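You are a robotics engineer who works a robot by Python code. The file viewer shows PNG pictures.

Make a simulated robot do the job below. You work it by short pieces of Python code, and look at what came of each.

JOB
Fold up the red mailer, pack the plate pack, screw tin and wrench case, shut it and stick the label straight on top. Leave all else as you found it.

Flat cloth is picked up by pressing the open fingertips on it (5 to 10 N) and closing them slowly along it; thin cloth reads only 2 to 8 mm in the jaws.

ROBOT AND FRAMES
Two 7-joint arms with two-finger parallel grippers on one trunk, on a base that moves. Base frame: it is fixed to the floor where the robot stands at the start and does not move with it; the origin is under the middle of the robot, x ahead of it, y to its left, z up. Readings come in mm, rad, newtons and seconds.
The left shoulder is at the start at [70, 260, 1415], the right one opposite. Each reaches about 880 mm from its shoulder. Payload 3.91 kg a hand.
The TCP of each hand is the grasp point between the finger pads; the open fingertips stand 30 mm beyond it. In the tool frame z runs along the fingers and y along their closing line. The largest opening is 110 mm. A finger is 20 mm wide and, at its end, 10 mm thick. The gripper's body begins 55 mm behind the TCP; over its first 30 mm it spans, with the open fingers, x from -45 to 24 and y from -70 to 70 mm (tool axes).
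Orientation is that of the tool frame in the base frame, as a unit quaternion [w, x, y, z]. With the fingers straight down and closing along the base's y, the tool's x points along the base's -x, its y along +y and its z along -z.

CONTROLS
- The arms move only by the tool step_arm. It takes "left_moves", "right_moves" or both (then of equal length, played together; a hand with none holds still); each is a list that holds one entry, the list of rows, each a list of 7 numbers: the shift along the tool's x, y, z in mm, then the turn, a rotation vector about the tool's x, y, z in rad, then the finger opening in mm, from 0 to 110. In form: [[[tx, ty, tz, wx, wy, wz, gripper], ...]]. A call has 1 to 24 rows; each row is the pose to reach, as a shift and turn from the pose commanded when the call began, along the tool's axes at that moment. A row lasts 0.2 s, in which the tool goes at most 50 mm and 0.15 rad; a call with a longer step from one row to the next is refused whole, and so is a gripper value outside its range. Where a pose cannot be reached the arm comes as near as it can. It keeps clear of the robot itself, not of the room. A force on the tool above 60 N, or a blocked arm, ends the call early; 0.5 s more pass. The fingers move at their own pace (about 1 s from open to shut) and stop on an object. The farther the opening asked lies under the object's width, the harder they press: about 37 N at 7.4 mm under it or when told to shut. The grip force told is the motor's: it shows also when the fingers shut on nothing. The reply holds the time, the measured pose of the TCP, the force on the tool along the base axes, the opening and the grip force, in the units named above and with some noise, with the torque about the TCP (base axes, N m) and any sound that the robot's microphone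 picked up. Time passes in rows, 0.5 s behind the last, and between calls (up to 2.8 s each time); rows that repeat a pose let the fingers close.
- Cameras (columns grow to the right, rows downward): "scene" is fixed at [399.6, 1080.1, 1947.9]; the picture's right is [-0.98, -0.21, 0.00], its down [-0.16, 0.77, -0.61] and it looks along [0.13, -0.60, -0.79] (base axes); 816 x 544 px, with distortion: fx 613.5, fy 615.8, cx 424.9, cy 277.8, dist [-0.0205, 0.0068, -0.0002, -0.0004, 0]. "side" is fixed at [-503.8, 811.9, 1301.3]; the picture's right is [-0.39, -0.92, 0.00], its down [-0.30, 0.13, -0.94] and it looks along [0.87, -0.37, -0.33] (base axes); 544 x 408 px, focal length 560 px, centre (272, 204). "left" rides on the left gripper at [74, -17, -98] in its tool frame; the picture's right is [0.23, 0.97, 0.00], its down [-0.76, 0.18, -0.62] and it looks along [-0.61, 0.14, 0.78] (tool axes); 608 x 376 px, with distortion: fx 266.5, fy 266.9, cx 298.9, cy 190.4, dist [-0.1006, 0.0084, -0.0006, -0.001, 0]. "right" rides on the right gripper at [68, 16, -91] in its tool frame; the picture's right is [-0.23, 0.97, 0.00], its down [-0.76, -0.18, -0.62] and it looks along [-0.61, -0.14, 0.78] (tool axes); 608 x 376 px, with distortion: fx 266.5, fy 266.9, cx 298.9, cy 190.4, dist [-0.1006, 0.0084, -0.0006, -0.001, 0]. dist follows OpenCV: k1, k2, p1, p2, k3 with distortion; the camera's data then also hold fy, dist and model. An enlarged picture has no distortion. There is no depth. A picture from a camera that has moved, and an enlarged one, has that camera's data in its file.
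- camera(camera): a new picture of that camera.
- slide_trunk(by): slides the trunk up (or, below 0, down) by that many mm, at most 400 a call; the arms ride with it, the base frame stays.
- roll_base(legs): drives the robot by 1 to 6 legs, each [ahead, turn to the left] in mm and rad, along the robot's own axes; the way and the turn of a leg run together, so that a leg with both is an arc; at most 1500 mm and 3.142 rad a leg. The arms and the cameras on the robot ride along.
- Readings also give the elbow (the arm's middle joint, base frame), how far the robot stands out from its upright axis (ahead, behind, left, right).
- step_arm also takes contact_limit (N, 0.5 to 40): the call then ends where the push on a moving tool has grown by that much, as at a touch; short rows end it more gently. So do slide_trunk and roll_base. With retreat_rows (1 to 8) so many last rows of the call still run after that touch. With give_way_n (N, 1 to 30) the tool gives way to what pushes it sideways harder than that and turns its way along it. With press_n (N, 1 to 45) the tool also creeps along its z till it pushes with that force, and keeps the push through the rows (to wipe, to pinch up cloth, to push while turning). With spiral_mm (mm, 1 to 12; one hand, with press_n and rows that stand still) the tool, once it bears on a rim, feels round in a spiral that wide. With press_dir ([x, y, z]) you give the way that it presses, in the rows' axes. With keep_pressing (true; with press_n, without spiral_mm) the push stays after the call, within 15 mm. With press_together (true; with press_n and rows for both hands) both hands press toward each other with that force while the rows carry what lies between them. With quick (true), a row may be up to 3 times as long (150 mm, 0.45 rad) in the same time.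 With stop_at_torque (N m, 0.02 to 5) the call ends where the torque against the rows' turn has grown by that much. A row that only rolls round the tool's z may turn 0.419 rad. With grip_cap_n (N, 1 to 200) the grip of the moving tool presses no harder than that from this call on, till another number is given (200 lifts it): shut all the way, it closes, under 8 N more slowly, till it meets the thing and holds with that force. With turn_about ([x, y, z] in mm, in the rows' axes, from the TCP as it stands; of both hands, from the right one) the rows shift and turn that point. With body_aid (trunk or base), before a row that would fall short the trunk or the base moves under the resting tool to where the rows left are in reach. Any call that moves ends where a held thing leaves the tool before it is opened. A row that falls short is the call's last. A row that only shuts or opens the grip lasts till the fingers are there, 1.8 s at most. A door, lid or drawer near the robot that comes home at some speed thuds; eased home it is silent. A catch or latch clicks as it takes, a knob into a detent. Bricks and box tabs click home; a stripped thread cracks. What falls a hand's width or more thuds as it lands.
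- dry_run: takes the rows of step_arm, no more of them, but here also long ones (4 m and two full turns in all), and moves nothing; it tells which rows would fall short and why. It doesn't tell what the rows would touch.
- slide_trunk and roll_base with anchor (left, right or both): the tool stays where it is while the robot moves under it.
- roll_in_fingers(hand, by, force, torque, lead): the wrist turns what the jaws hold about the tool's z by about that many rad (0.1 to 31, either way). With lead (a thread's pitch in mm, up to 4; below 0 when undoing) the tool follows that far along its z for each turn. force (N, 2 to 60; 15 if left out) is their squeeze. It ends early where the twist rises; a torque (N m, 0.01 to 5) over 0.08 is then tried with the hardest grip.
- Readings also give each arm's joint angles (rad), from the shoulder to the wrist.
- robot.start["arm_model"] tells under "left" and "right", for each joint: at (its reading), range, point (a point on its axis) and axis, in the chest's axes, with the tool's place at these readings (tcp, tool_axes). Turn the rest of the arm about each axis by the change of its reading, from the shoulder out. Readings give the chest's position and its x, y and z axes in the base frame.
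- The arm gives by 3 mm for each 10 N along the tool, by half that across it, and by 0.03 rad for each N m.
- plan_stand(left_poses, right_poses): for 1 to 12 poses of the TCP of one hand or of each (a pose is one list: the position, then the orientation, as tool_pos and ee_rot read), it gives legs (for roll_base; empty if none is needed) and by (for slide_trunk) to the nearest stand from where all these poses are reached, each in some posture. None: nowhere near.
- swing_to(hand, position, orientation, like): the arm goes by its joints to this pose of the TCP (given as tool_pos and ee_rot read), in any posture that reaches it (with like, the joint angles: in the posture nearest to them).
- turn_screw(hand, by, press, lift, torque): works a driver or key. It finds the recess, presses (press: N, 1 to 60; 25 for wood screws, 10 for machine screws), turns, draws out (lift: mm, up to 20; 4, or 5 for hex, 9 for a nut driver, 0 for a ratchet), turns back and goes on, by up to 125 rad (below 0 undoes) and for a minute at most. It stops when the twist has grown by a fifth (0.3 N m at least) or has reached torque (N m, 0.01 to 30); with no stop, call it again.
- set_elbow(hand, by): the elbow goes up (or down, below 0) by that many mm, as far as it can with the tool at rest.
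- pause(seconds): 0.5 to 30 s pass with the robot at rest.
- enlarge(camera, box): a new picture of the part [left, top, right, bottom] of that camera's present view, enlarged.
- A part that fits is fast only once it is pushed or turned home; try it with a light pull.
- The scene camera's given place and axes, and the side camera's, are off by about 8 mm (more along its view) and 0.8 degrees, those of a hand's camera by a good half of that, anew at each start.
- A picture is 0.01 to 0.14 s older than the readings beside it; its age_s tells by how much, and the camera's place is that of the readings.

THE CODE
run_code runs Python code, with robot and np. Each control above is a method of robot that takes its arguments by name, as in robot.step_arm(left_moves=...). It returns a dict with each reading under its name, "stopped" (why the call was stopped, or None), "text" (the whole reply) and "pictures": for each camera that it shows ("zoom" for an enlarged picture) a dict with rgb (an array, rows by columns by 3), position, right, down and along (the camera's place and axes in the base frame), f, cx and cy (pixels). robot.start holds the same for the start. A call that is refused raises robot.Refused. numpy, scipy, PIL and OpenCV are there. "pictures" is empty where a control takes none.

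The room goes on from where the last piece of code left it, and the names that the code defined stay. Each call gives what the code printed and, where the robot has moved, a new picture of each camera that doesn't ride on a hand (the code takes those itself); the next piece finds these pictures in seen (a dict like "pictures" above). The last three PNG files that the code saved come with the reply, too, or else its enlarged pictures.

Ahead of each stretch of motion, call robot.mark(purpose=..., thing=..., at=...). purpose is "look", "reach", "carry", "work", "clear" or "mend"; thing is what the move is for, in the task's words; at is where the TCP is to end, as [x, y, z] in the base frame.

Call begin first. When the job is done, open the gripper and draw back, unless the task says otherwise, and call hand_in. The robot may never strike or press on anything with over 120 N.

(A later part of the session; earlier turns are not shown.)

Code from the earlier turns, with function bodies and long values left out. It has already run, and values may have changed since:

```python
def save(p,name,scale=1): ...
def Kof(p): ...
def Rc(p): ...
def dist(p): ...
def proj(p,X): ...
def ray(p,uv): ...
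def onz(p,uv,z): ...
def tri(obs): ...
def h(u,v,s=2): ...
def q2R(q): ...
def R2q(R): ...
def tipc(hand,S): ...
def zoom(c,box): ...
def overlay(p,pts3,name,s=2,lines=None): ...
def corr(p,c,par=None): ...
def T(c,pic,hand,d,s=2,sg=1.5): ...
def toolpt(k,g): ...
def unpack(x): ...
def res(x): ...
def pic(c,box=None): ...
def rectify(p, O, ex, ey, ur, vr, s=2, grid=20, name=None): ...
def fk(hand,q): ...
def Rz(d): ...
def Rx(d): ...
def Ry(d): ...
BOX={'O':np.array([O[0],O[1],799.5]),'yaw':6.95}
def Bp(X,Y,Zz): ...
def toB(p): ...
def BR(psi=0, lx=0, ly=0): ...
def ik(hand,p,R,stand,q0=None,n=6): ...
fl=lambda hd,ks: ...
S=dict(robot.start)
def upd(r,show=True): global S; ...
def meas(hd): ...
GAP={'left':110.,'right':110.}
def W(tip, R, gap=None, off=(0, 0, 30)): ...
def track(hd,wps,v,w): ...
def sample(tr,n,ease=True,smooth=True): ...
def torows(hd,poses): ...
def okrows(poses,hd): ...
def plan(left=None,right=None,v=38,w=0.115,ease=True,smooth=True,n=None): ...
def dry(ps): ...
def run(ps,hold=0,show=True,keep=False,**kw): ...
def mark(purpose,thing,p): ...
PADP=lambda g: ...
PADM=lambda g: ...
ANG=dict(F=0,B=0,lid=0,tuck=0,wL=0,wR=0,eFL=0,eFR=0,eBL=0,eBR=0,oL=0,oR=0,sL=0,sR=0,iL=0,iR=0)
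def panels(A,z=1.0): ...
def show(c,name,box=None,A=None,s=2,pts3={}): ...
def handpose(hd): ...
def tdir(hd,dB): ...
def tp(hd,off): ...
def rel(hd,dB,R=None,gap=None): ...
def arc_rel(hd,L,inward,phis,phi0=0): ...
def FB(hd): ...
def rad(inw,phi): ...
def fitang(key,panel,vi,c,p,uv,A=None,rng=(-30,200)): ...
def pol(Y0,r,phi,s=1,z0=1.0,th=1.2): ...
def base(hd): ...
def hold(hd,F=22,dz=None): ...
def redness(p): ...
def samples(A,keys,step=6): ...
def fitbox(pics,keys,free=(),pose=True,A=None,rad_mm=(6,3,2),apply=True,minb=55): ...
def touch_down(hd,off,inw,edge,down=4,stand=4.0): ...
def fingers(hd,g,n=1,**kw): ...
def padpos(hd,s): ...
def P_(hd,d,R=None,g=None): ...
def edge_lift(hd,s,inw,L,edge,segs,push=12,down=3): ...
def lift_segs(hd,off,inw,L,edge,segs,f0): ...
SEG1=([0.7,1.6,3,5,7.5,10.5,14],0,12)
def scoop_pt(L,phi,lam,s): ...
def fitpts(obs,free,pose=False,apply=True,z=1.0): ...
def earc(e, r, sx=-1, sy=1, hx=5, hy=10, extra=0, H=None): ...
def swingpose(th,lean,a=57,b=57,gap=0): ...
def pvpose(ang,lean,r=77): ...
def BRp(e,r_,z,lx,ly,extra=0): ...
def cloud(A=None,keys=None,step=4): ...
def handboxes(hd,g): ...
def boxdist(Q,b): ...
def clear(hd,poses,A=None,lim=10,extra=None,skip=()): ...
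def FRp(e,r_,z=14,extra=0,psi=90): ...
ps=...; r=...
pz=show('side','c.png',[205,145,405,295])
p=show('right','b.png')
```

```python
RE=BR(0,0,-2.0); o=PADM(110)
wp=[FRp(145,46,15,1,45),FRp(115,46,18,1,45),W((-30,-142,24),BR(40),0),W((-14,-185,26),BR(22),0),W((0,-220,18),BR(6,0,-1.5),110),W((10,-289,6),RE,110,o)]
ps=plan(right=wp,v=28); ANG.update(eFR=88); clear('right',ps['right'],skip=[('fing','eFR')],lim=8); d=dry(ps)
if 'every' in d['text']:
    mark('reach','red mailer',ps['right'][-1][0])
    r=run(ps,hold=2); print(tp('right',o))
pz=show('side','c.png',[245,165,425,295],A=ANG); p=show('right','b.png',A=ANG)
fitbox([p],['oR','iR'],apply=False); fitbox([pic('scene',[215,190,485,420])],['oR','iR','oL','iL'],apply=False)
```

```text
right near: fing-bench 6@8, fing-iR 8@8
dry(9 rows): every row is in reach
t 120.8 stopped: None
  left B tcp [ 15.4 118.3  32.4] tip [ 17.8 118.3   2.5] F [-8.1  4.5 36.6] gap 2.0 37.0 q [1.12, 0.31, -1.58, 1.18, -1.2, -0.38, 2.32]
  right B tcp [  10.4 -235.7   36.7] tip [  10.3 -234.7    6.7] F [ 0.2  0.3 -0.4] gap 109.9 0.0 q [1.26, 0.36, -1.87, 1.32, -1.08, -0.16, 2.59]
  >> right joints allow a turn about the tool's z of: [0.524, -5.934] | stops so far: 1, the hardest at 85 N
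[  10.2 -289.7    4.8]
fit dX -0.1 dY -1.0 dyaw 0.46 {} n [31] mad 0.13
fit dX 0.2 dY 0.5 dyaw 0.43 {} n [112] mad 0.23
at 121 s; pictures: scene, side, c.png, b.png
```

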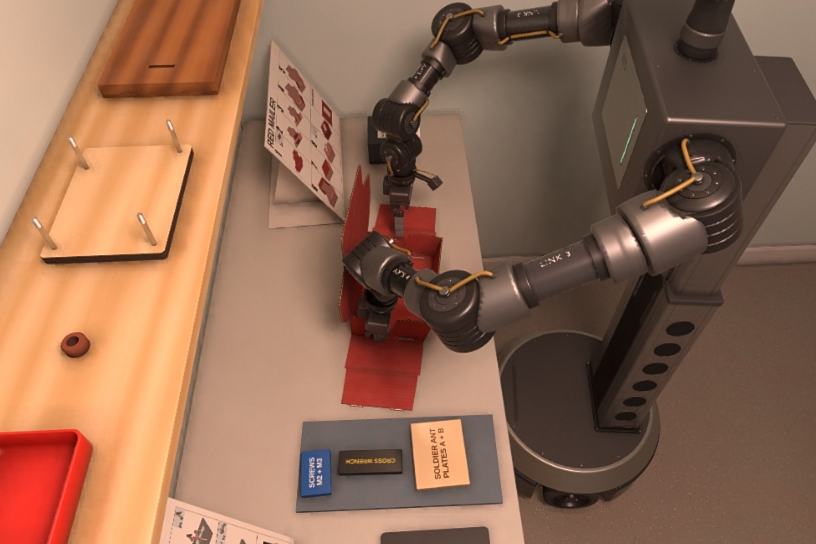

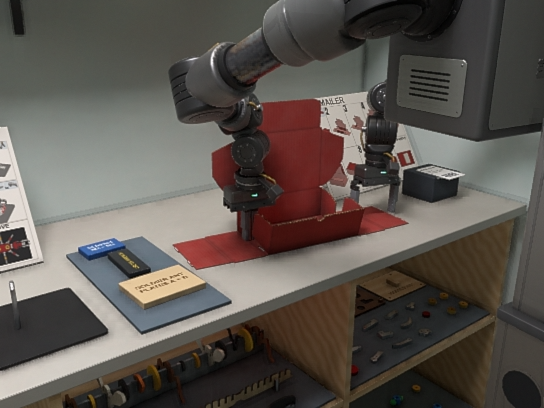

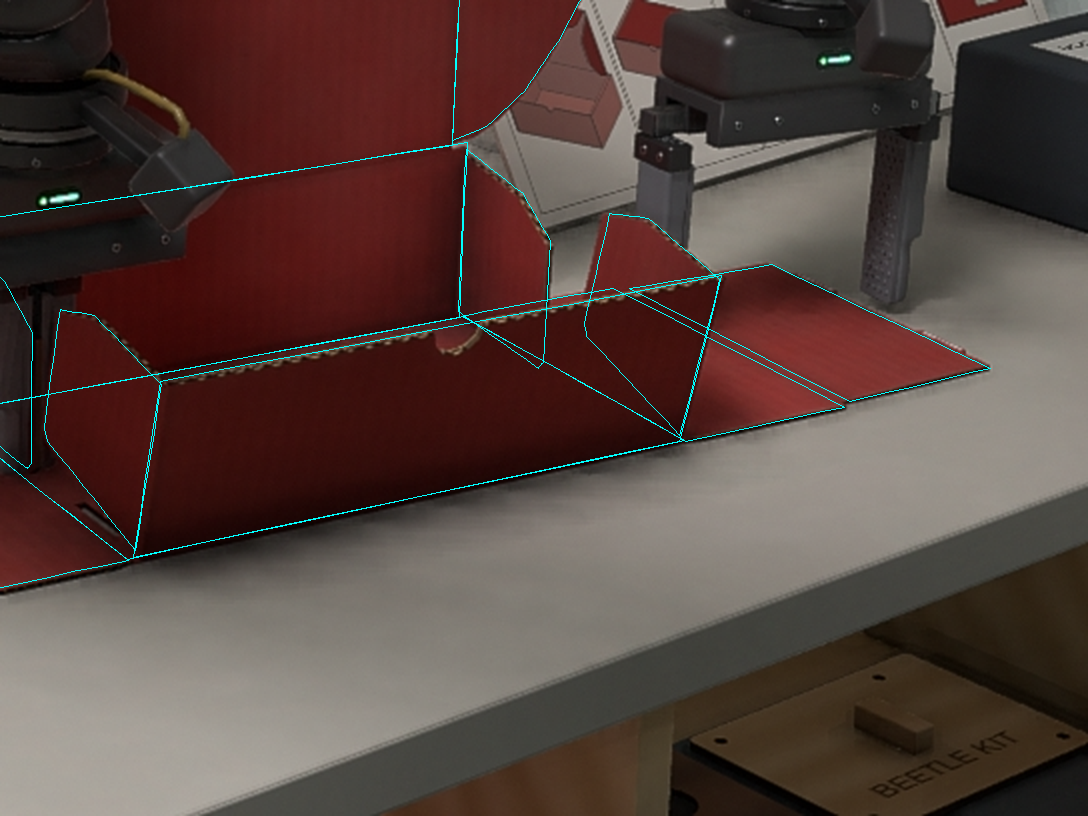

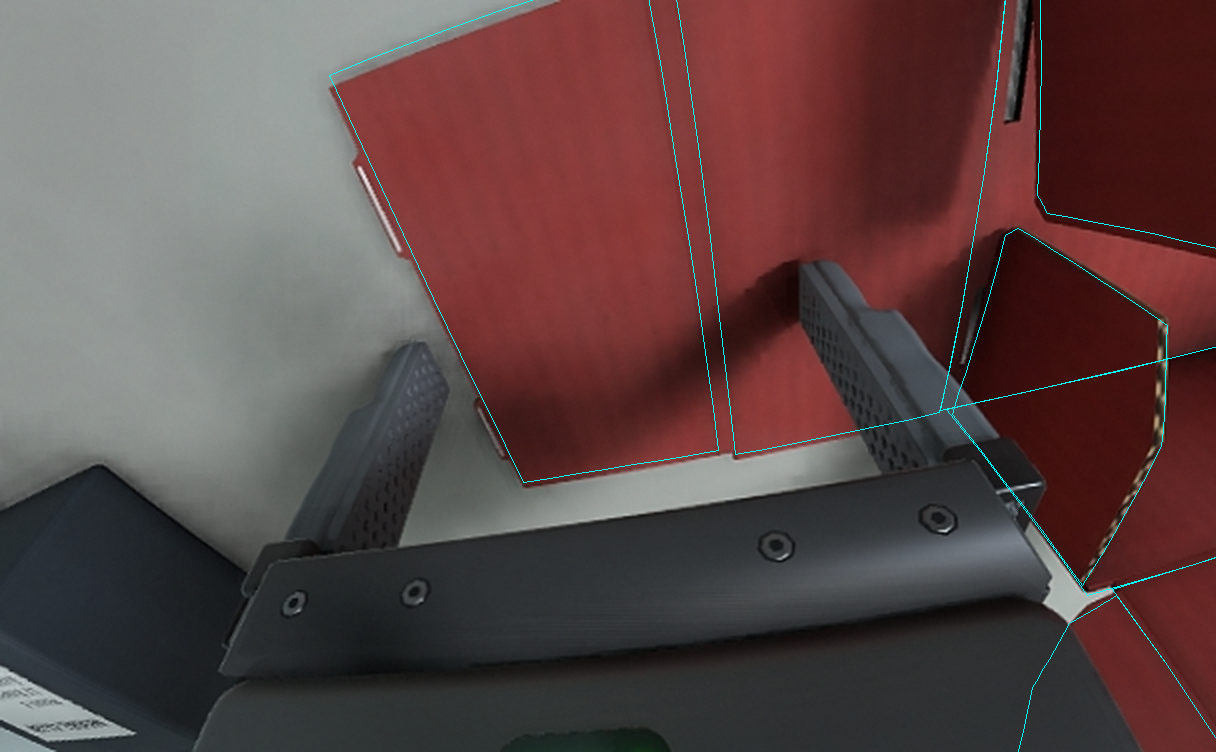

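```python
BOX['O']=Bp(0,-0.3,0); BOX['yaw']+=0.45
def touch_down(hd,off,inw,edge,down=4,stand=4.0):
    inw=np.array(inw,float); pp=tp(hd,off); out=pp@(-inw)-edge
    ps=plan(**{hd:[rel(hd,inw*(out-stand)*0.6+[0,0,-(pp[2]-0.0)])]},v=4,ease=False)
    run(ps,hold=3,press_n=down,press_dir=tdir(hd,(0,0,-1)),keep_pressing=True,show=False)
    pp=tp(hd,off); out=pp@(-inw)-edge; print('down',pp,FB(hd),'tq',(Rz(BOX['yaw']).T@np.array(S[hd+'_ft_torque'])).round(2).tolist())
    return pp[2]<1.5 and out>0.5
def edge_lift(hd,s,inw,L,edge,segs,push=12,down=3.5):
    inw=np.array(inw,float); off=(0,s*GAP[hd]/2,30)
    mark('reach','red mailer',meas(hd)[0])
    if not touch_down(hd,off,inw,edge,down): print('not on the bench'); return False
    out=tp(hd,off)@(-inw)-edge
    ps=plan(**{hd:[rel(hd,inw*(out+0.8))]},v=2,ease=False)
    mark('work','red mailer',ps[hd][-1][0])
    r=run(ps,hold=3,press_n=push,press_dir=tdir(hd,inw),keep_pressing=True,show=False)
    pp=tp(hd,off); print('edge',pp,FB(hd),r['stopped'],'tq',(Rz(BOX['yaw']).T@np.array(S[hd+'_ft_torque'])).round(2).tolist())
    if r['stopped'] or pp[2]>1.6 or abs(pp@(-inw)-edge)>3.5: print('edge not as expected'); return False
    return lift_segs(hd,off,inw,L,pp@(-inw),segs,0)
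ok=edge_lift('right',-1,(0,1,0),79,283.3,[SEG1]); print(ok); upd(S)
pz=show('side','c.png',[335,180,425,247],A=ANG); p=show('right','b.png',A=ANG)
```

```text
down [   8.6 -288.4   -0.6] [0.2 0.6 3. ] tq [-0.17, -0.0, -0.02]
edge [   7.7 -284.3    0.2] [  0.1 -13.4   5.1] None tq [-0.19, -0.02, 0.06]
seg [   7.  -281.    17.1] [ -0.3 -10.4   1.6] phi 12.4 r 77.5 None
True
t 125.2 stopped: None
  left B tcp [ 16.5 118.6  32.4] tip [ 18.9 118.6   2.5] F [-8.2  5.1 36. ] gap 2.0 37.0 q [1.12, 0.31, -1.58, 1.18, -1.2, -0.38, 2.32]
  right B tcp [   7.7 -226.5   48. ] tip [   7.6 -226.    18. ] F [ -0.3 -10.4   1.6] gap 110.2 1.4 q [1.27, 0.34, -1.85, 1.33, -1.13, -0.18, 2.62]
  >> right joints allow a turn about the tool's z of: [0.524, -5.934] | stops so far: 1, the hardest at 85 N
at 125 s; pictures: scene, side, c.png, b.png
```

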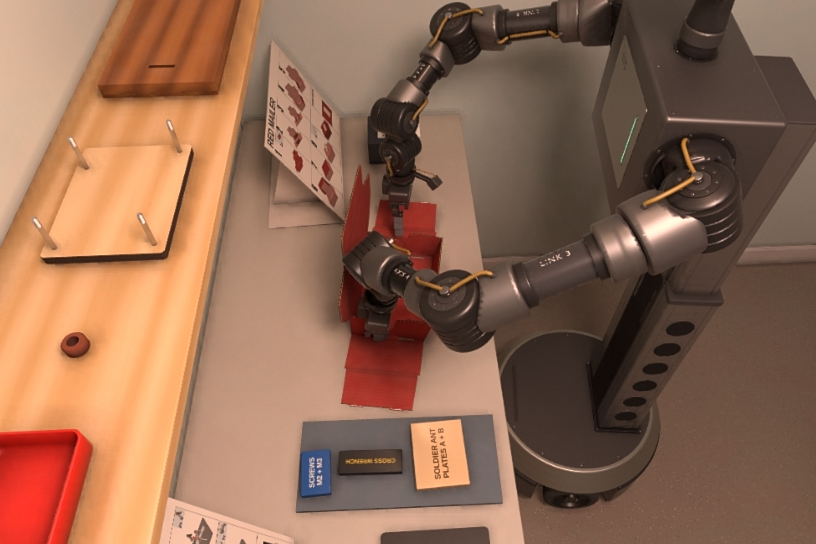

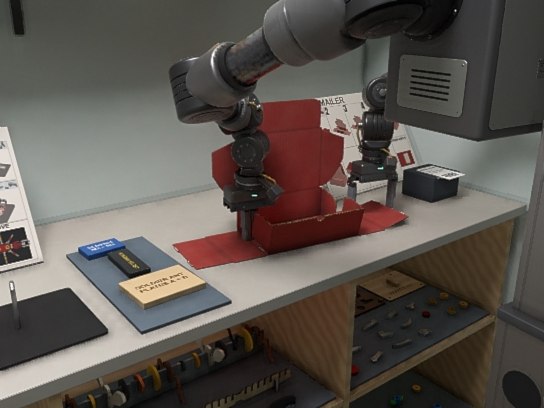

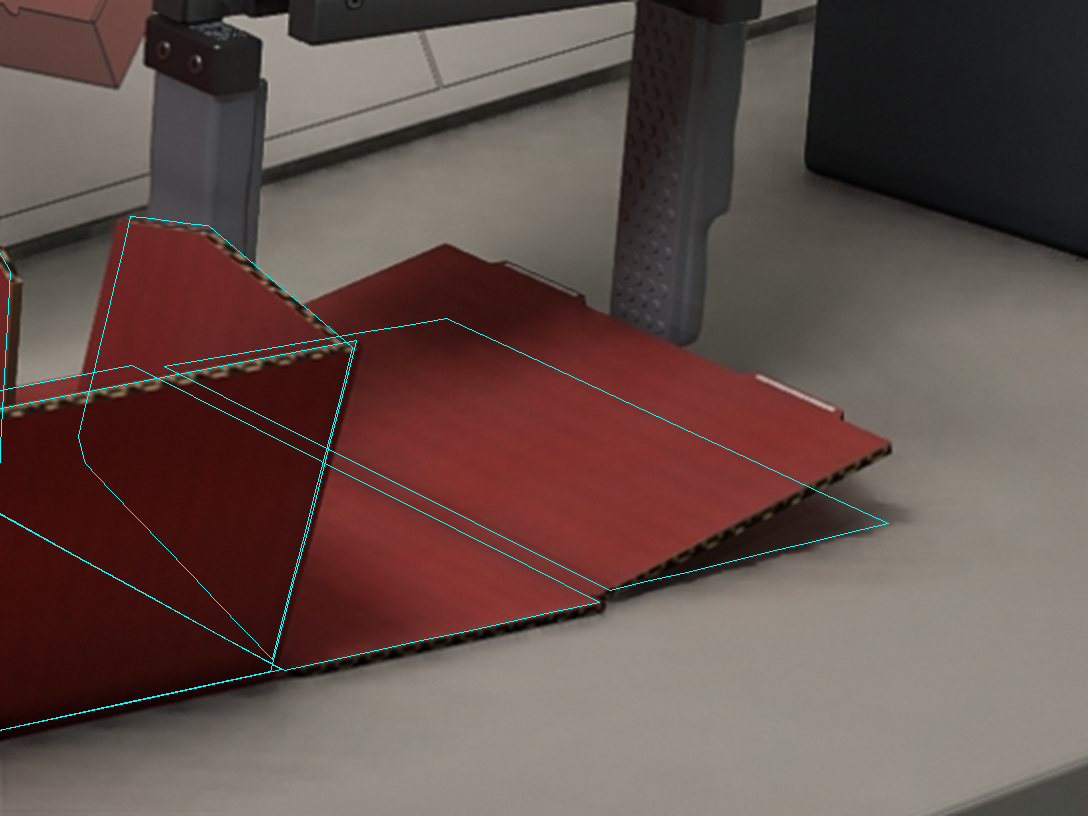

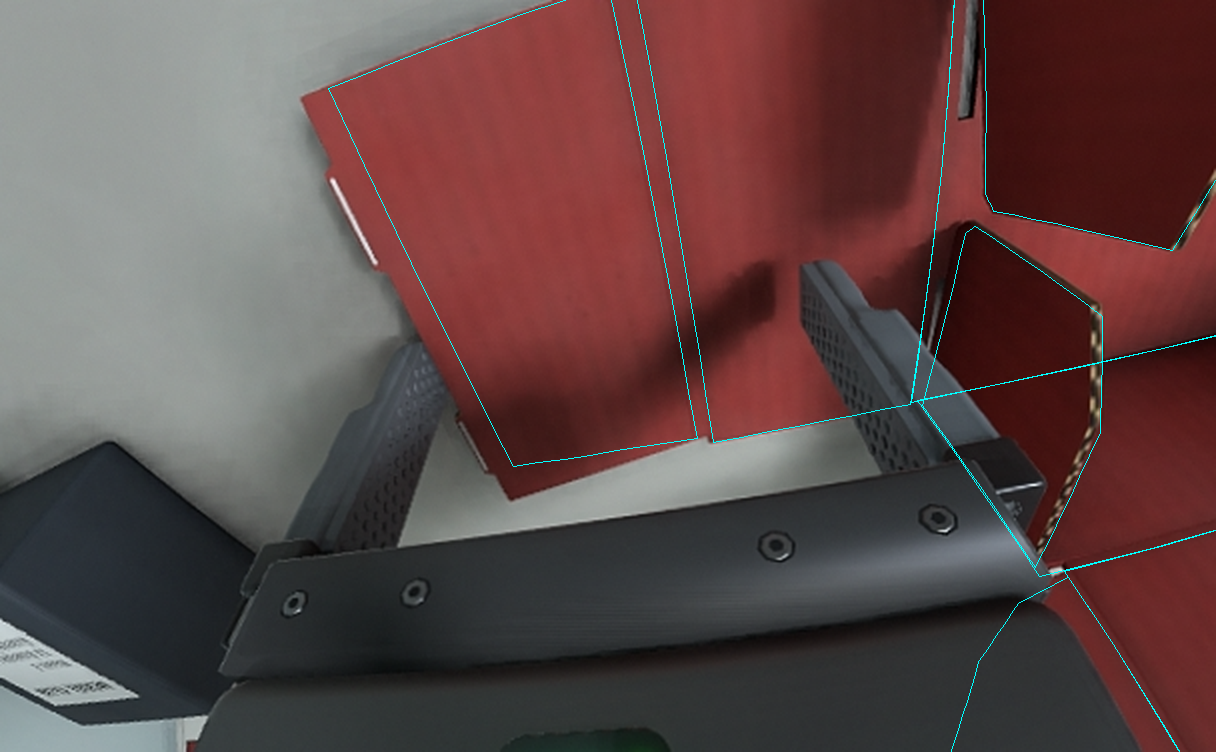

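```python
ok=lift_segs('right',PADM(110),(0,1,0),78,282.5,[([17,23,30,37,44,50],28,9),([56,63,71,79,87],68,6)],12.4); print(ok); upd(S)
pz=show('side','c.png',[335,165,425,232]); p=show('right','b.png')
```

```text
seg [   7.3 -254.8   62.9] [ 0.6 -4.4  2.5] phi 51.1 r 80.1 None
seg [   7.4 -208.2   78.5] [-0.  -0.3 -0.1] phi 87.3 r 78.0 None
False
t 128.3 stopped: None
  left B tcp [ 16.6 118.5  32.4] tip [ 19.  118.5   2.5] F [-7.2  4.8 34.9] gap 2.0 36.3 q [1.13, 0.31, -1.58, 1.18, -1.2, -0.38, 2.32]
  right B tcp [   7.8 -154.2  110.2] tip [   7.8 -153.2   80.2] F [-0.  -0.3 -0.1] gap 109.9 0.1 q [1.35, 0.22, -1.76, 1.37, -1.26, -0.15, 2.77]
  >> right joints allow a turn about the tool's z of: [0.349, -6.109] | stops so far: 1, the hardest at 85 N
at 128 s; pictures: scene, side, c.png, b.png
```

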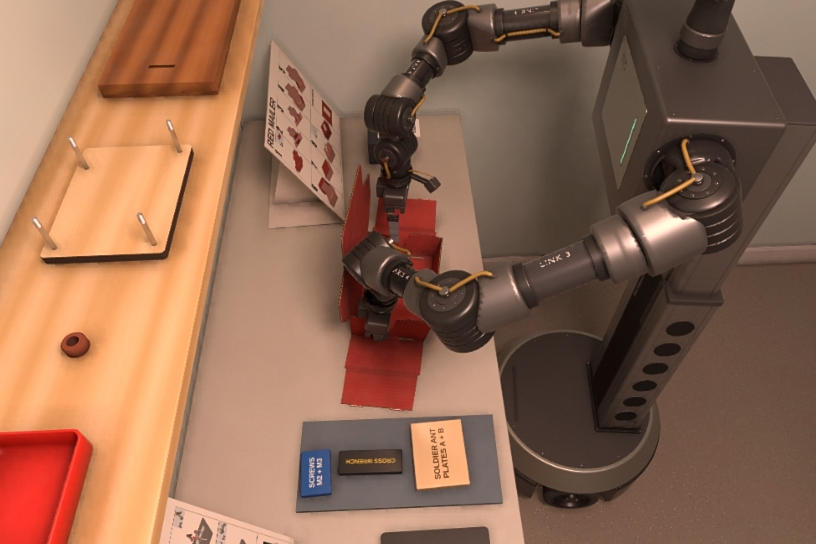

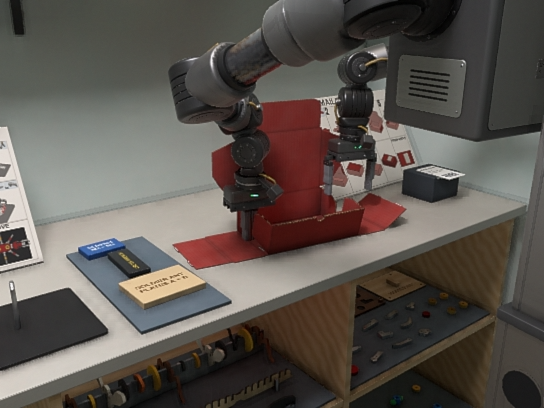

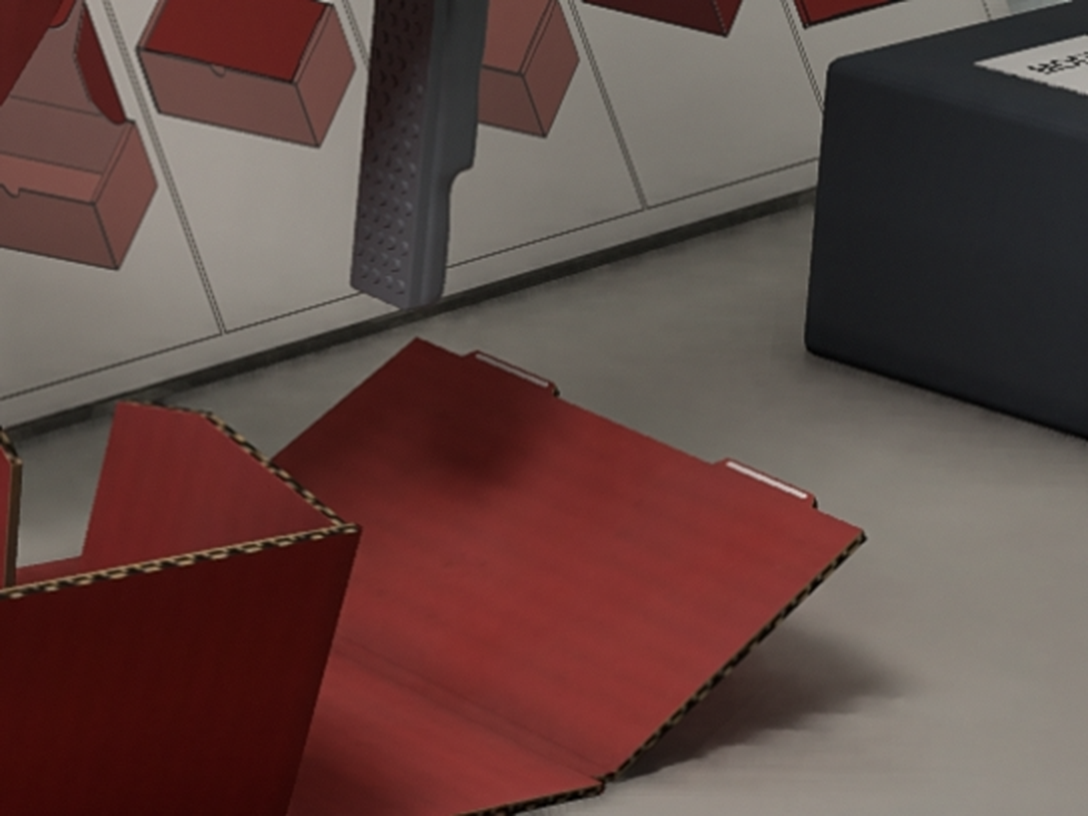

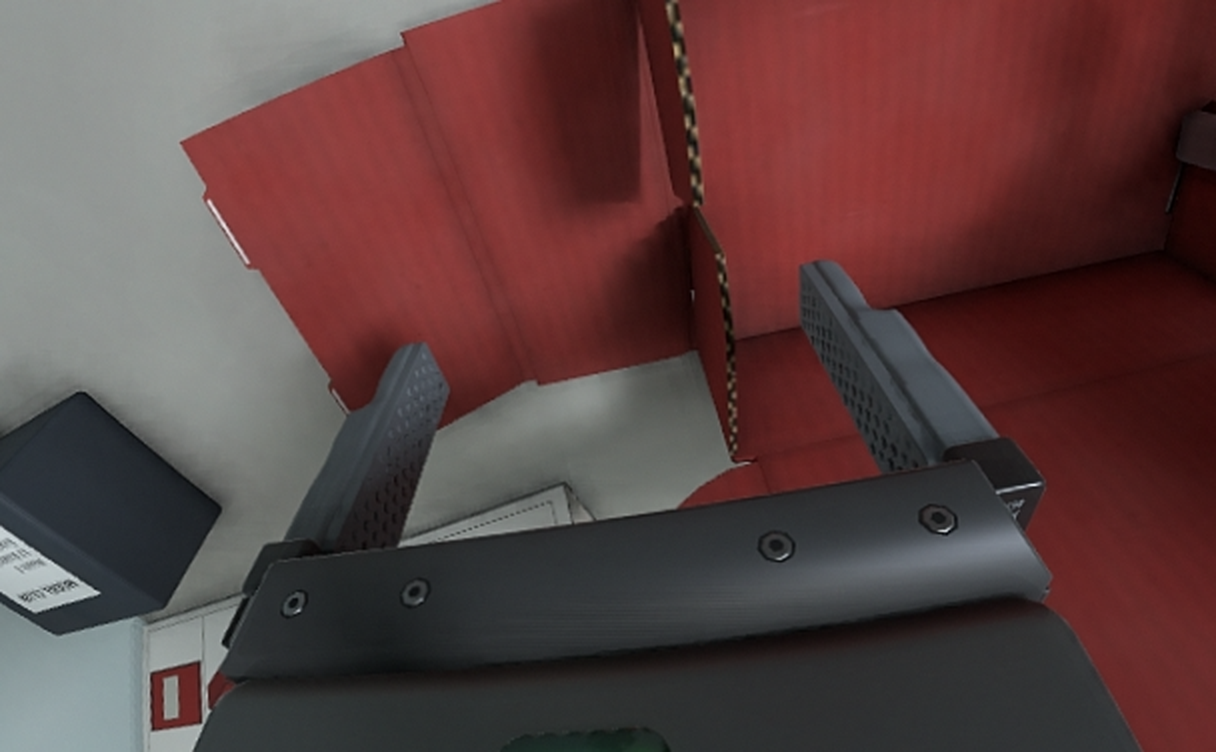

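```python
ANG.update(sR=10,iR=20)
fitpts([(pz,'iR',1,h(864,533)),(pz,'iR',2,h(417,339)),(p,'iR',1,h(181,143))],['iR'])
P=panels(ANG)['iR']; e=toB((P[1]+P[2])/2); print(e)
g=56; o=PADM(g); XS=6
f0=np.degrees(np.arctan2(e[2]-1,-e[1]-204.5))
wp=[W((XS,-250,74),BR(0,0,-6),g,o),W((XS,e[1]-13,e[2]+6),BR(0,0,-14),g,o)]
u,z=scoop_pt(79.5,f0,16,18); wp.append(W((XS,-204.5-u-6,z+1),BR(0,0,-16),g,o))
for phi,lam,s in((f0+5,16,19),(48,16,23),(65,11,28),(84,0,33)):
    u,z=scoop_pt(79.5,phi,lam,s); wp.append(W((XS,-205.5-u,z+1),BR(0,0,-lam),g,o))
ps=plan(right=wp,v=20,w=0.09); clear('right',ps['right'],skip=[('fing','iR')]); clear('right',ps['right'][:5]); d=dry(ps)
if 'every' in d['text']:
    mark('work','red mailer',ps['right'][-1][0])
    r=run(ps,keep=True); print(tp('right',o))
pz=show('side','c.png',[335,165,425,232]); p=show('right','b.png')
```

```text
{'iR': 20.7}  res mm [ 0.2 -0.1  0.7 -0.1 -0.5 -0.3]
[   0.  -272.6   40.7]
right near: nothing
right near: nothing
dry(12 rows): every row is in reach
t 131.1 stopped: None
  left B tcp [ 15.8 119.9  33. ] tip [ 18.2 119.9   3.1] F [-7.5  4.4 35.8] gap 2.0 36.9 q [1.12, 0.3, -1.59, 1.18, -1.2, -0.38, 2.32]
  right B tcp [   5.2 -184.    78.3] tip [   5.2 -183.9   48.3] F [ 0.1 -1.1  1.7] gap 56.5 0.7 q [1.3, 0.26, -1.79, 1.34, -1.23, -0.18, 2.7]
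  >> right joints allow a turn about the tool's z of: [0.349, -6.109] | stops so far: 1, the hardest at 85 N
[   5.1 -211.9   48.2]
at 131 s; pictures: scene, side, c.png, b.png
```

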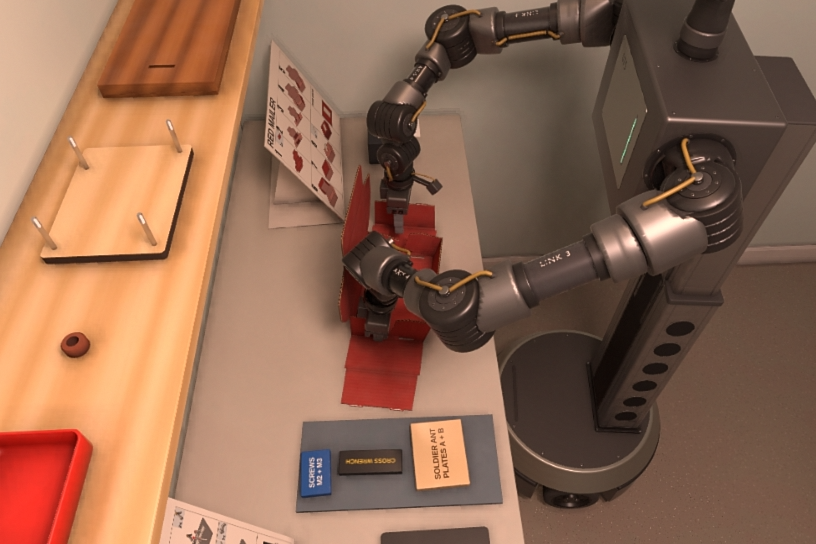

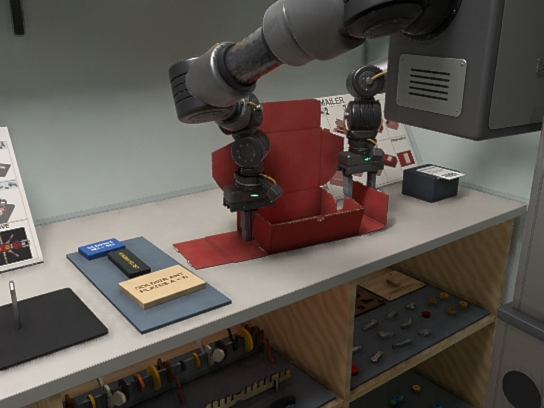

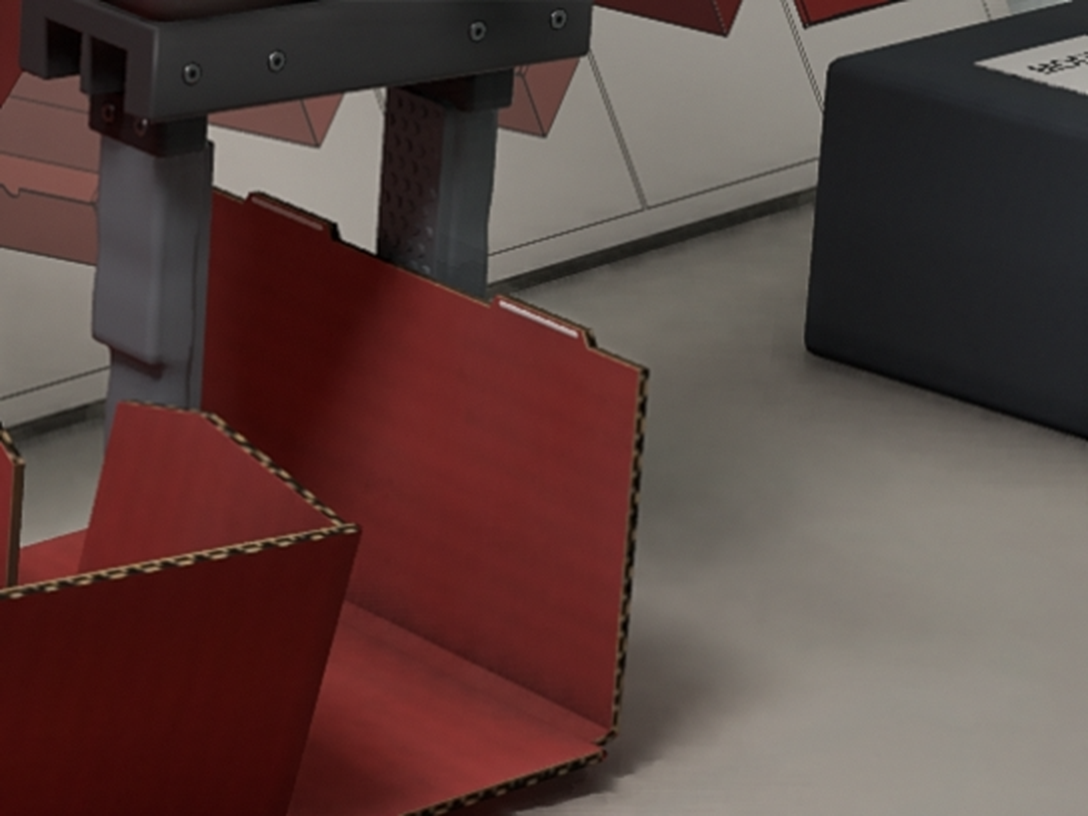

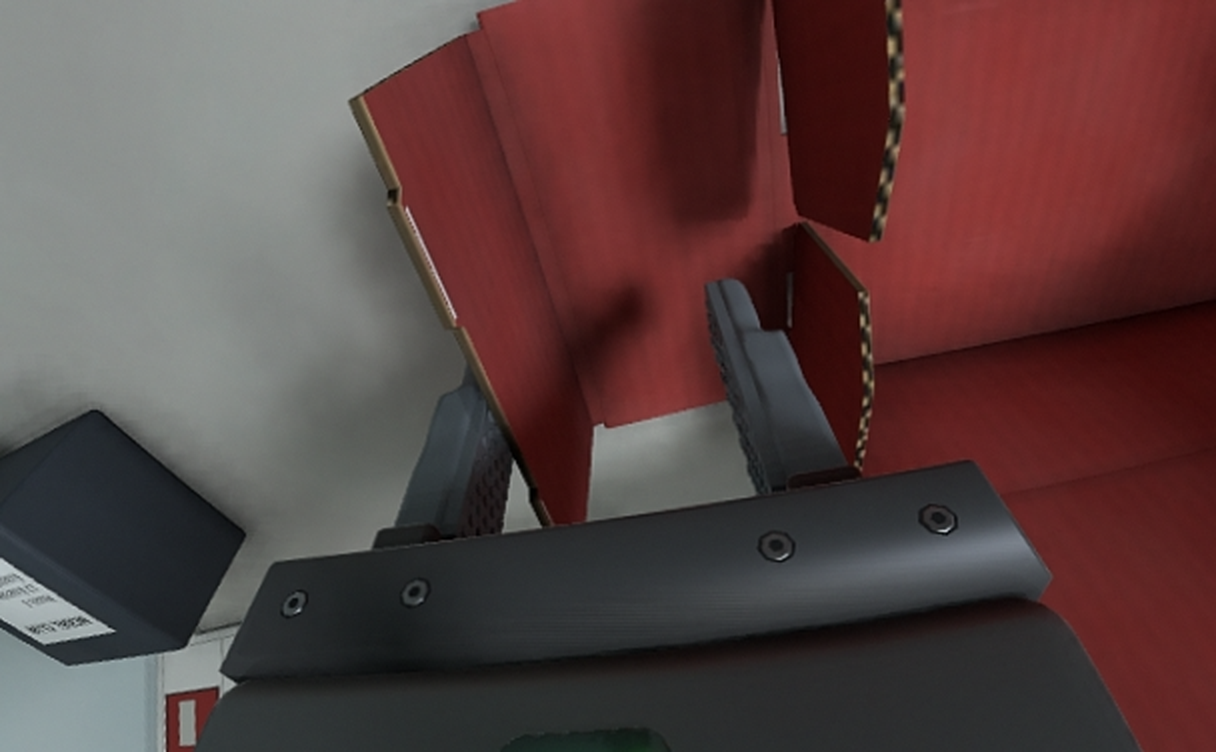

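```python
ps=plan(right=[W((XS,-206,46),BR(),0)],v=11,ease=False)
mark('work','red mailer',ps['right'][-1][0])
r=run(ps,keep=True,show=False); r=fingers('right',0); upd(r)
def root(o_): 
    a=np.radians(o_); s=np.radians(o_+(90-o_)/2); return 123+78.5*np.cos(a)+6*np.cos(s),1+78.5*np.sin(a)+6*np.sin(s)
t0=tp('right',(0,0,30)); dz=t0[2]-root(1)[1]; print(t0,root(1),dz)
def carry(hd,s,o_,dz,X=XS): u,z=root(o_); return W((X,s*u,z+dz),BR(),0)
if S['right_finger_gap']>1:
    ps=plan(right=[carry('right',-1,o_,dz) for o_ in(10,22,35)],v=9)
    r=run(ps,keep=True)
pz=show('side','c.png',[315,145,435,235],A=dict(ANG,oR=35,sR=27.5,iR=27.5)); p=show('right','b.png',A=dict(ANG,oR=35,sR=27.5,iR=27.5))
```

```text
t 132.5 stopped: None
  left B tcp [ 15.8 119.8  33. ] tip [ 18.2 119.8   3.1] F [-6.   4.9 36.3] gap 2.0 37.4 q [1.12, 0.31, -1.59, 1.18, -1.2, -0.38, 2.32]
  right B tcp [   5.3 -207.6   76.1] tip [   5.2 -207.7   46.1] F [-0.7 -3.7  0.8] gap 2.2 36.8 q [1.3, 0.31, -1.8, 1.37, -1.22, -0.19, 2.68]
  >> right joints allow a turn about the tool's z of: [0.349, -5.934] | stops so far: 1, the hardest at 85 N
[   5.2 -207.7   46.1] (np.float64(205.69349965557583), np.float64(6.649516600251845)) 39.45078336315265
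t 134.1 stopped: None
  left B tcp [ 15.9 119.9  33. ] tip [ 18.3 119.7   3.1] F [-7.6  3.7 34.9] gap 2.0 37.7 q [1.12, 0.31, -1.58, 1.18, -1.2, -0.38, 2.31]
  right B tcp [   6.1 -189.4  121.2] tip [   6.  -189.4   91.2] F [-0.1 -1.1 -1.3] gap 2.2 36.9 q [1.36, 0.3, -1.74, 1.44, -1.32, -0.16, 2.76]
  >> right joints allow a turn about the tool's z of: [0.175, -6.109] | stops so far: 1, the hardest at 85 N
at 134 s; pictures: scene, side, c.png, b.png
```

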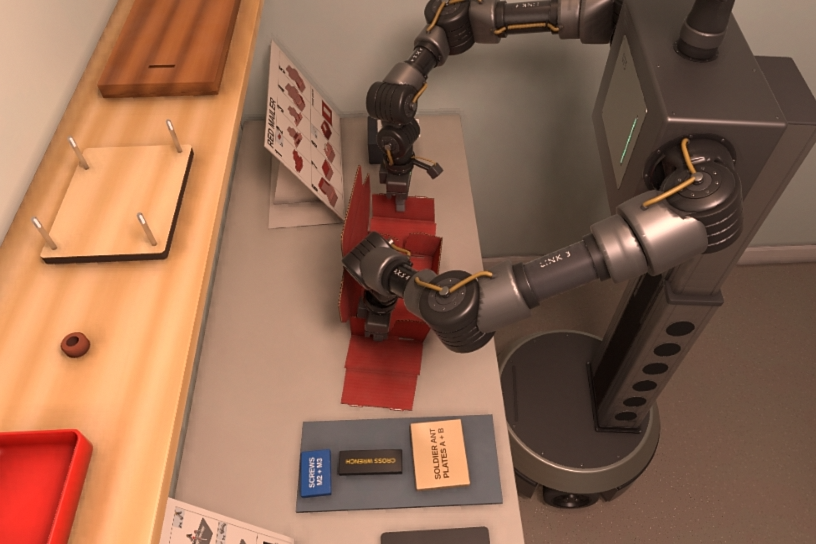

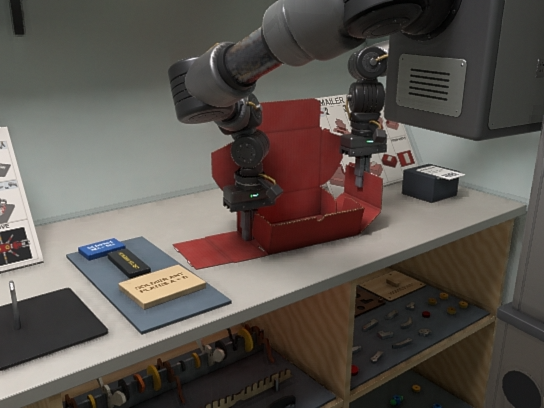

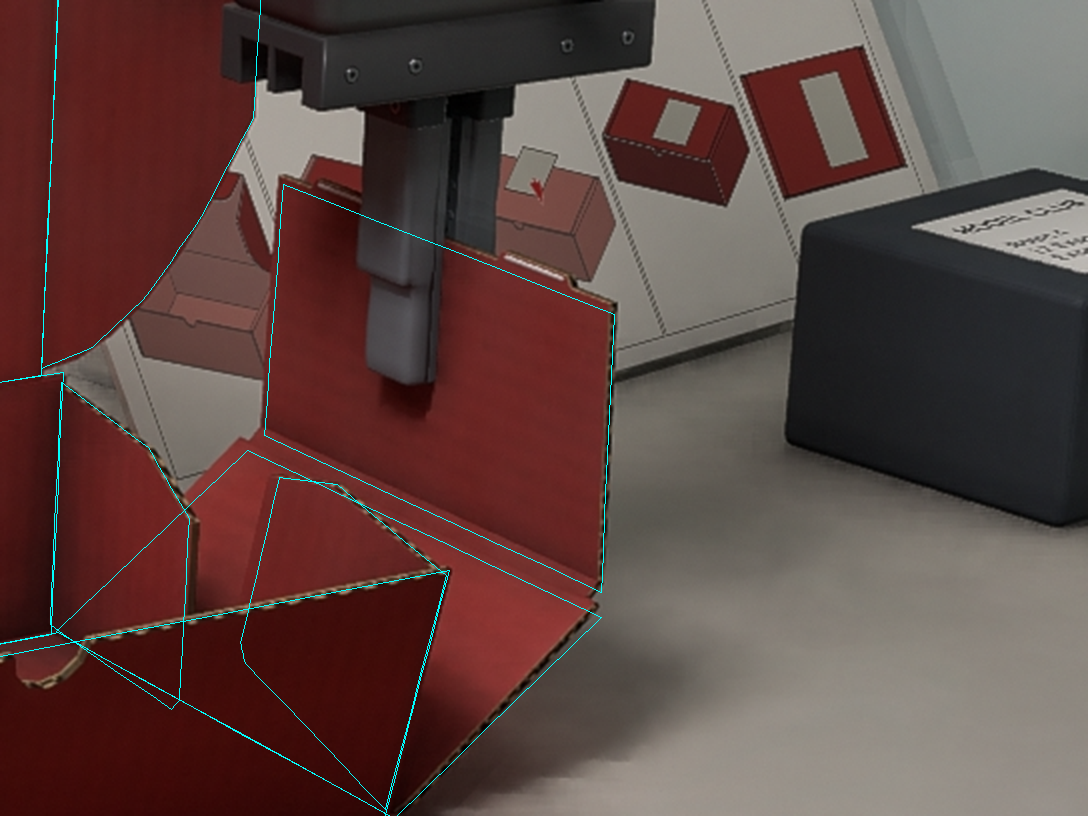

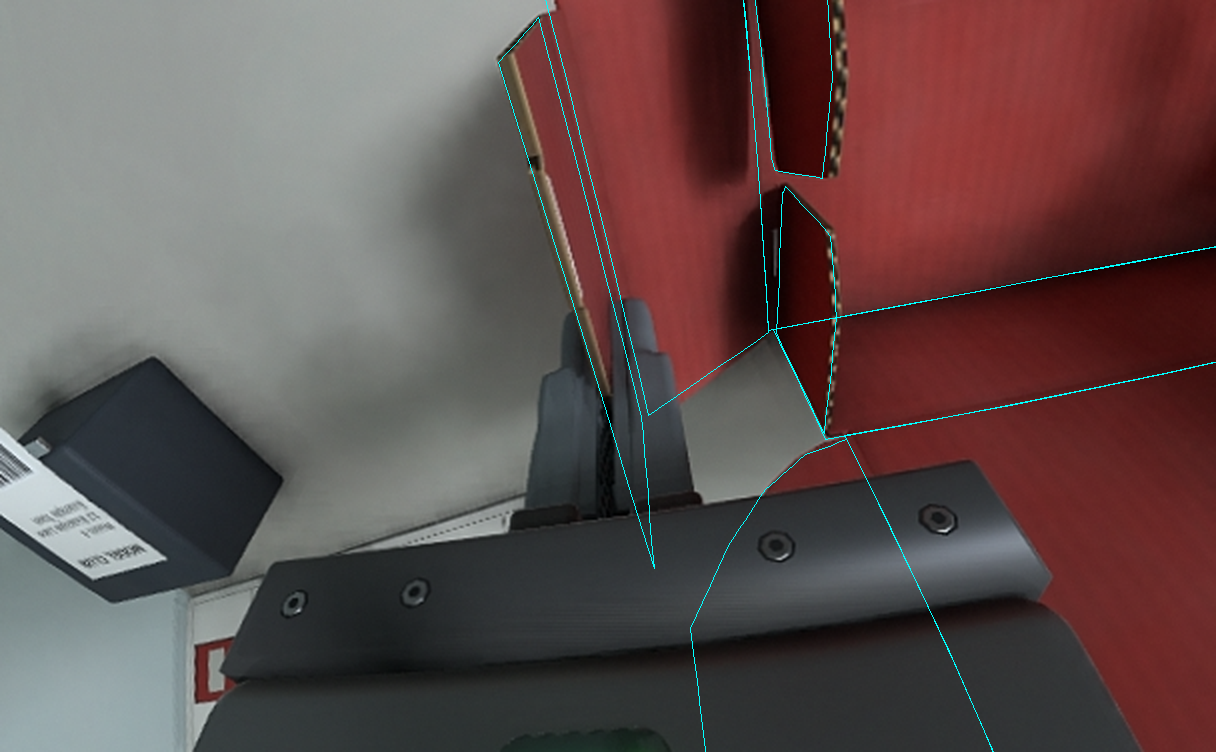

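```python
pL,RL=meas('left'); Hh=Bp(79,120,1); Q=Rz(BOX['yaw'])@Ry(3.6)@Rz(-BOX['yaw'])
tgt=(Hh+Q@(pL-Hh),Q@RL,0); print(toB(tgt[0])-toB(pL))
pr_=plan(right=[carry('right',-1,o_,dz) for o_ in(45,60,75,87)],v=10)['right']
pl_=plan(left=[tgt],n=4)['left']; b=base('right')
pr_=[(b[0],b[1],0)]*2+pr_; pl_=pl_+[pl_[-1]]*(len(pr_)-4)
ps={'left':pl_,'right':pr_}; d=dry(ps)
if 'every' in d['text']:
    mark('work','red mailer',ps['right'][-1][0])
    r=run(ps,keep=True)
A=dict(ANG,B=87.5,oR=87,sR=1.5,iR=1.5,eBR=90)
pz=show('side','c.png',[235,115,415,250],A=A); p=show('right','b.png',A=A)
```

```text
[2.1 0.  3.9]
dry(10 rows): every row is in reach
t 136.5 stopped: None
  left B tcp [ 20.  120.1  36.1] tip [ 20.7 119.9   6.1] F [-0.8  1.4  7.8] gap 2.0 37.2 q [1.14, 0.28, -1.57, 1.12, -1.24, -0.32, 2.3]
  right B tcp [  11.2 -125.9  153. ] tip [  11.  -126.1  123. ] F [-1.6 -2.2 -2.4] gap 2.2 37.4 q [1.46, 0.14, -1.79, 1.39, -1.33, -0.06, 2.87]
  >> left joints allow a turn about the tool's z of: [5.76, -0.873] | right joints allow a turn about the tool's z of: [0.175, -6.283] | stops so far: 1, the hardest at 85 N
at 137 s; pictures: scene, side, c.png, b.png
```

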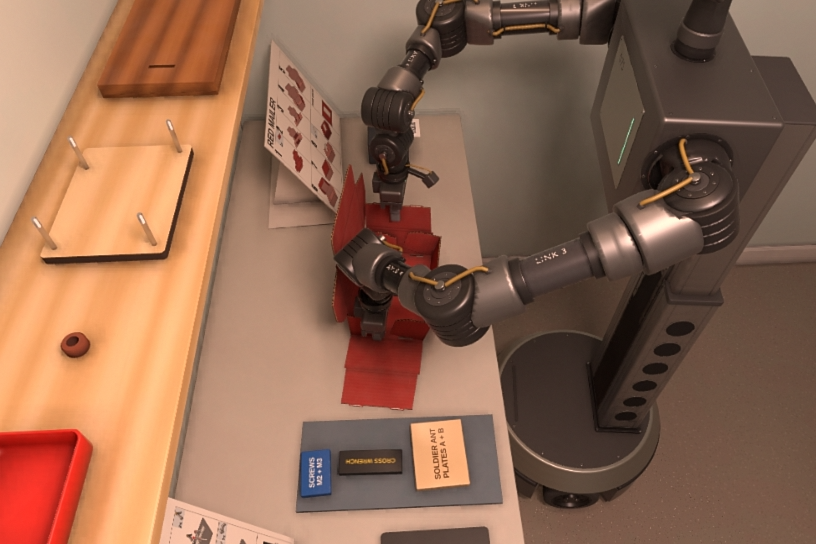

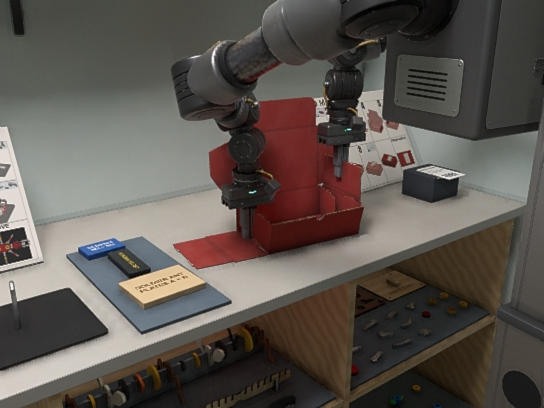

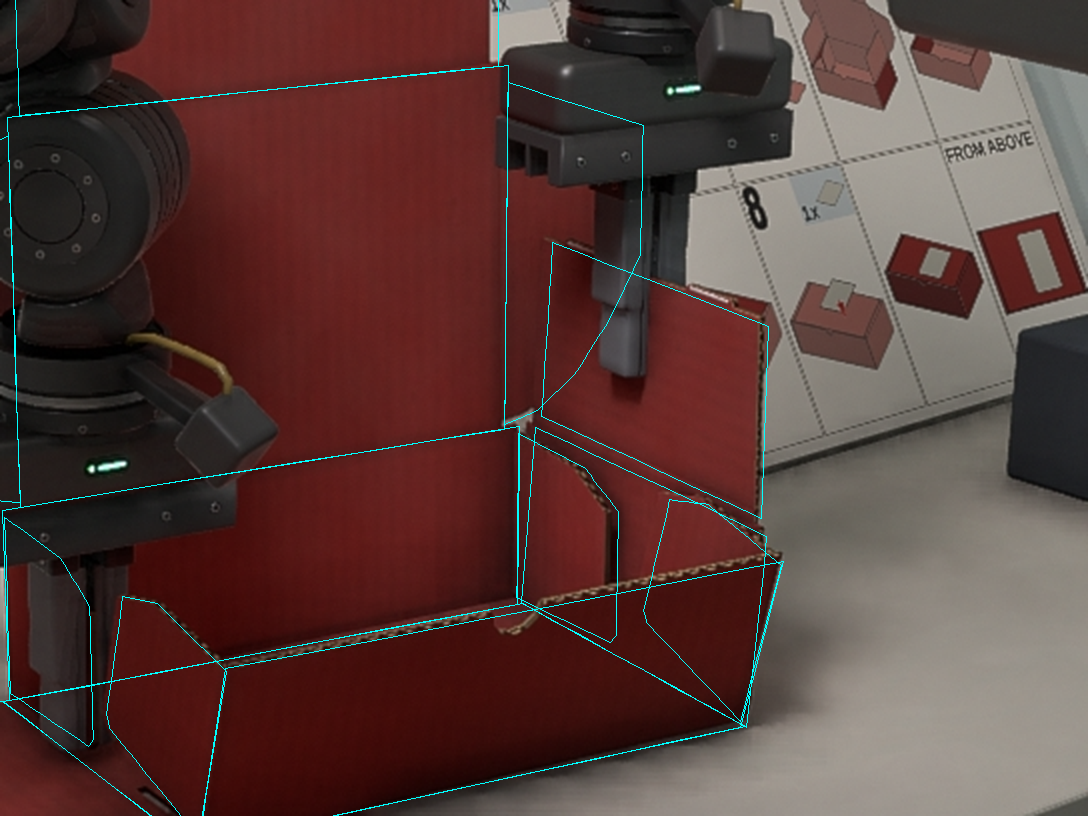

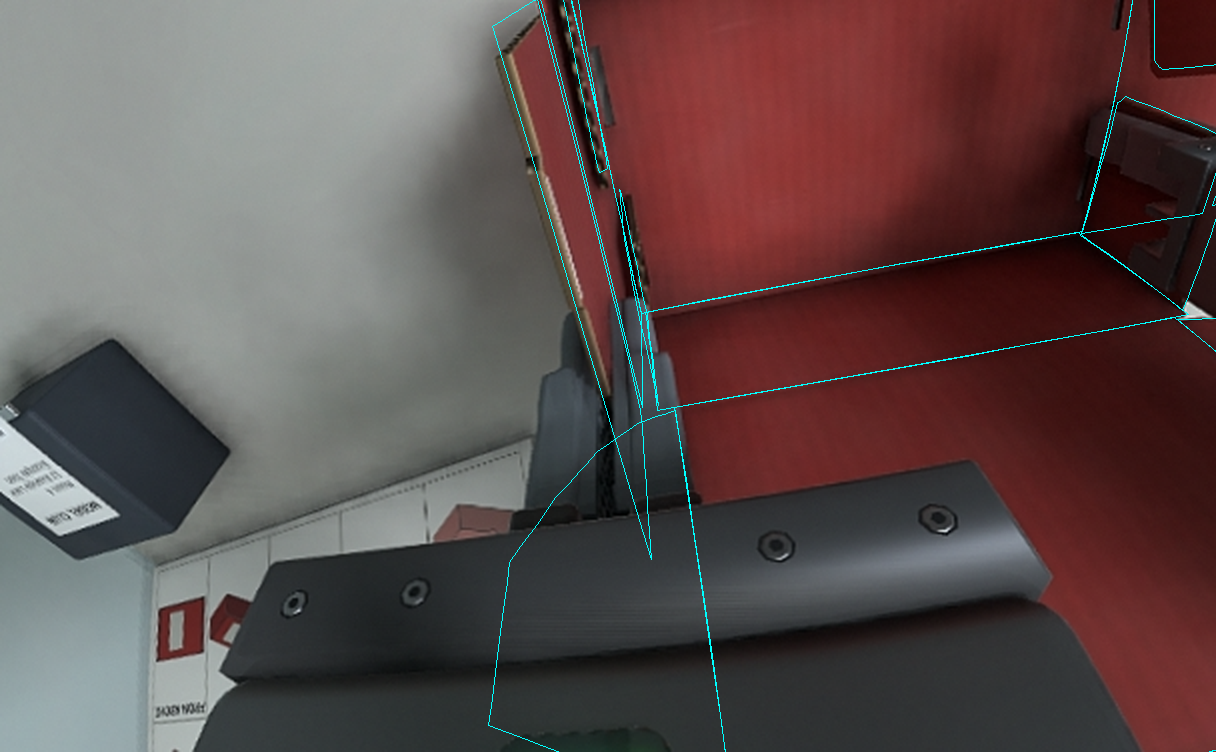

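```python
ANG.update(B=87,oR=87,sR=1.5,iR=1.5,eBR=90,eFR=90)
g=34; XS=4
wp=[W((10,-135,124),BR(),g),W((8,-175,128),BR(),g),W((XS,-212,146),BR(),g),W((XS,-256,138),BR(),g)]
ps=plan(right=wp,v=26); d=dry(ps)
if 'every' in d['text']:
    mark('reach','red mailer',ps['right'][-1][0])
    r=run(ps)
pzs=pic('scene',[290,150,485,420]); pd_=pic('side',[170,90,430,285]); p=pic('right')
fitbox([pzs,pd_],['oL','iL','wL','tuck','F','lid'],free=['B','F'],rad_mm=(7,4,2))
A=dict(ANG,oR=38,sR=10,iR=20)
pz=show('side','c.png',[295,135,435,240],A=A); overlay(p,{},'b.png',2,list(panels(A).values()))
```

```text
dry(6 rows): every row is in reach
t 138.9 stopped: None
  left B tcp [ 20.  119.9  36. ] tip [ 20.7 120.    6. ] F [-0.   1.7  8.8] gap 2.0 37.0 q [1.14, 0.28, -1.58, 1.12, -1.25, -0.33, 2.31]
  right B tcp [   3.5 -254.9  168.8] tip [   3.3 -254.9  138.8] F [0.1 0.3 0.5] gap 34.2 0.0 q [1.53, 0.47, -1.86, 1.66, -1.27, -0.05, 2.8]
  >> right joints allow a turn about the tool's z of: [0.175, -5.934] | stops so far: 1, the hardest at 85 N
fit dX 3.3 dY -1.4 dyaw 0.74 {'B': np.float64(88.0), 'F': np.float64(76.0)} n [131, 132] mad 0.36
at 139 s; pictures: scene, side, c.png, b.png
```

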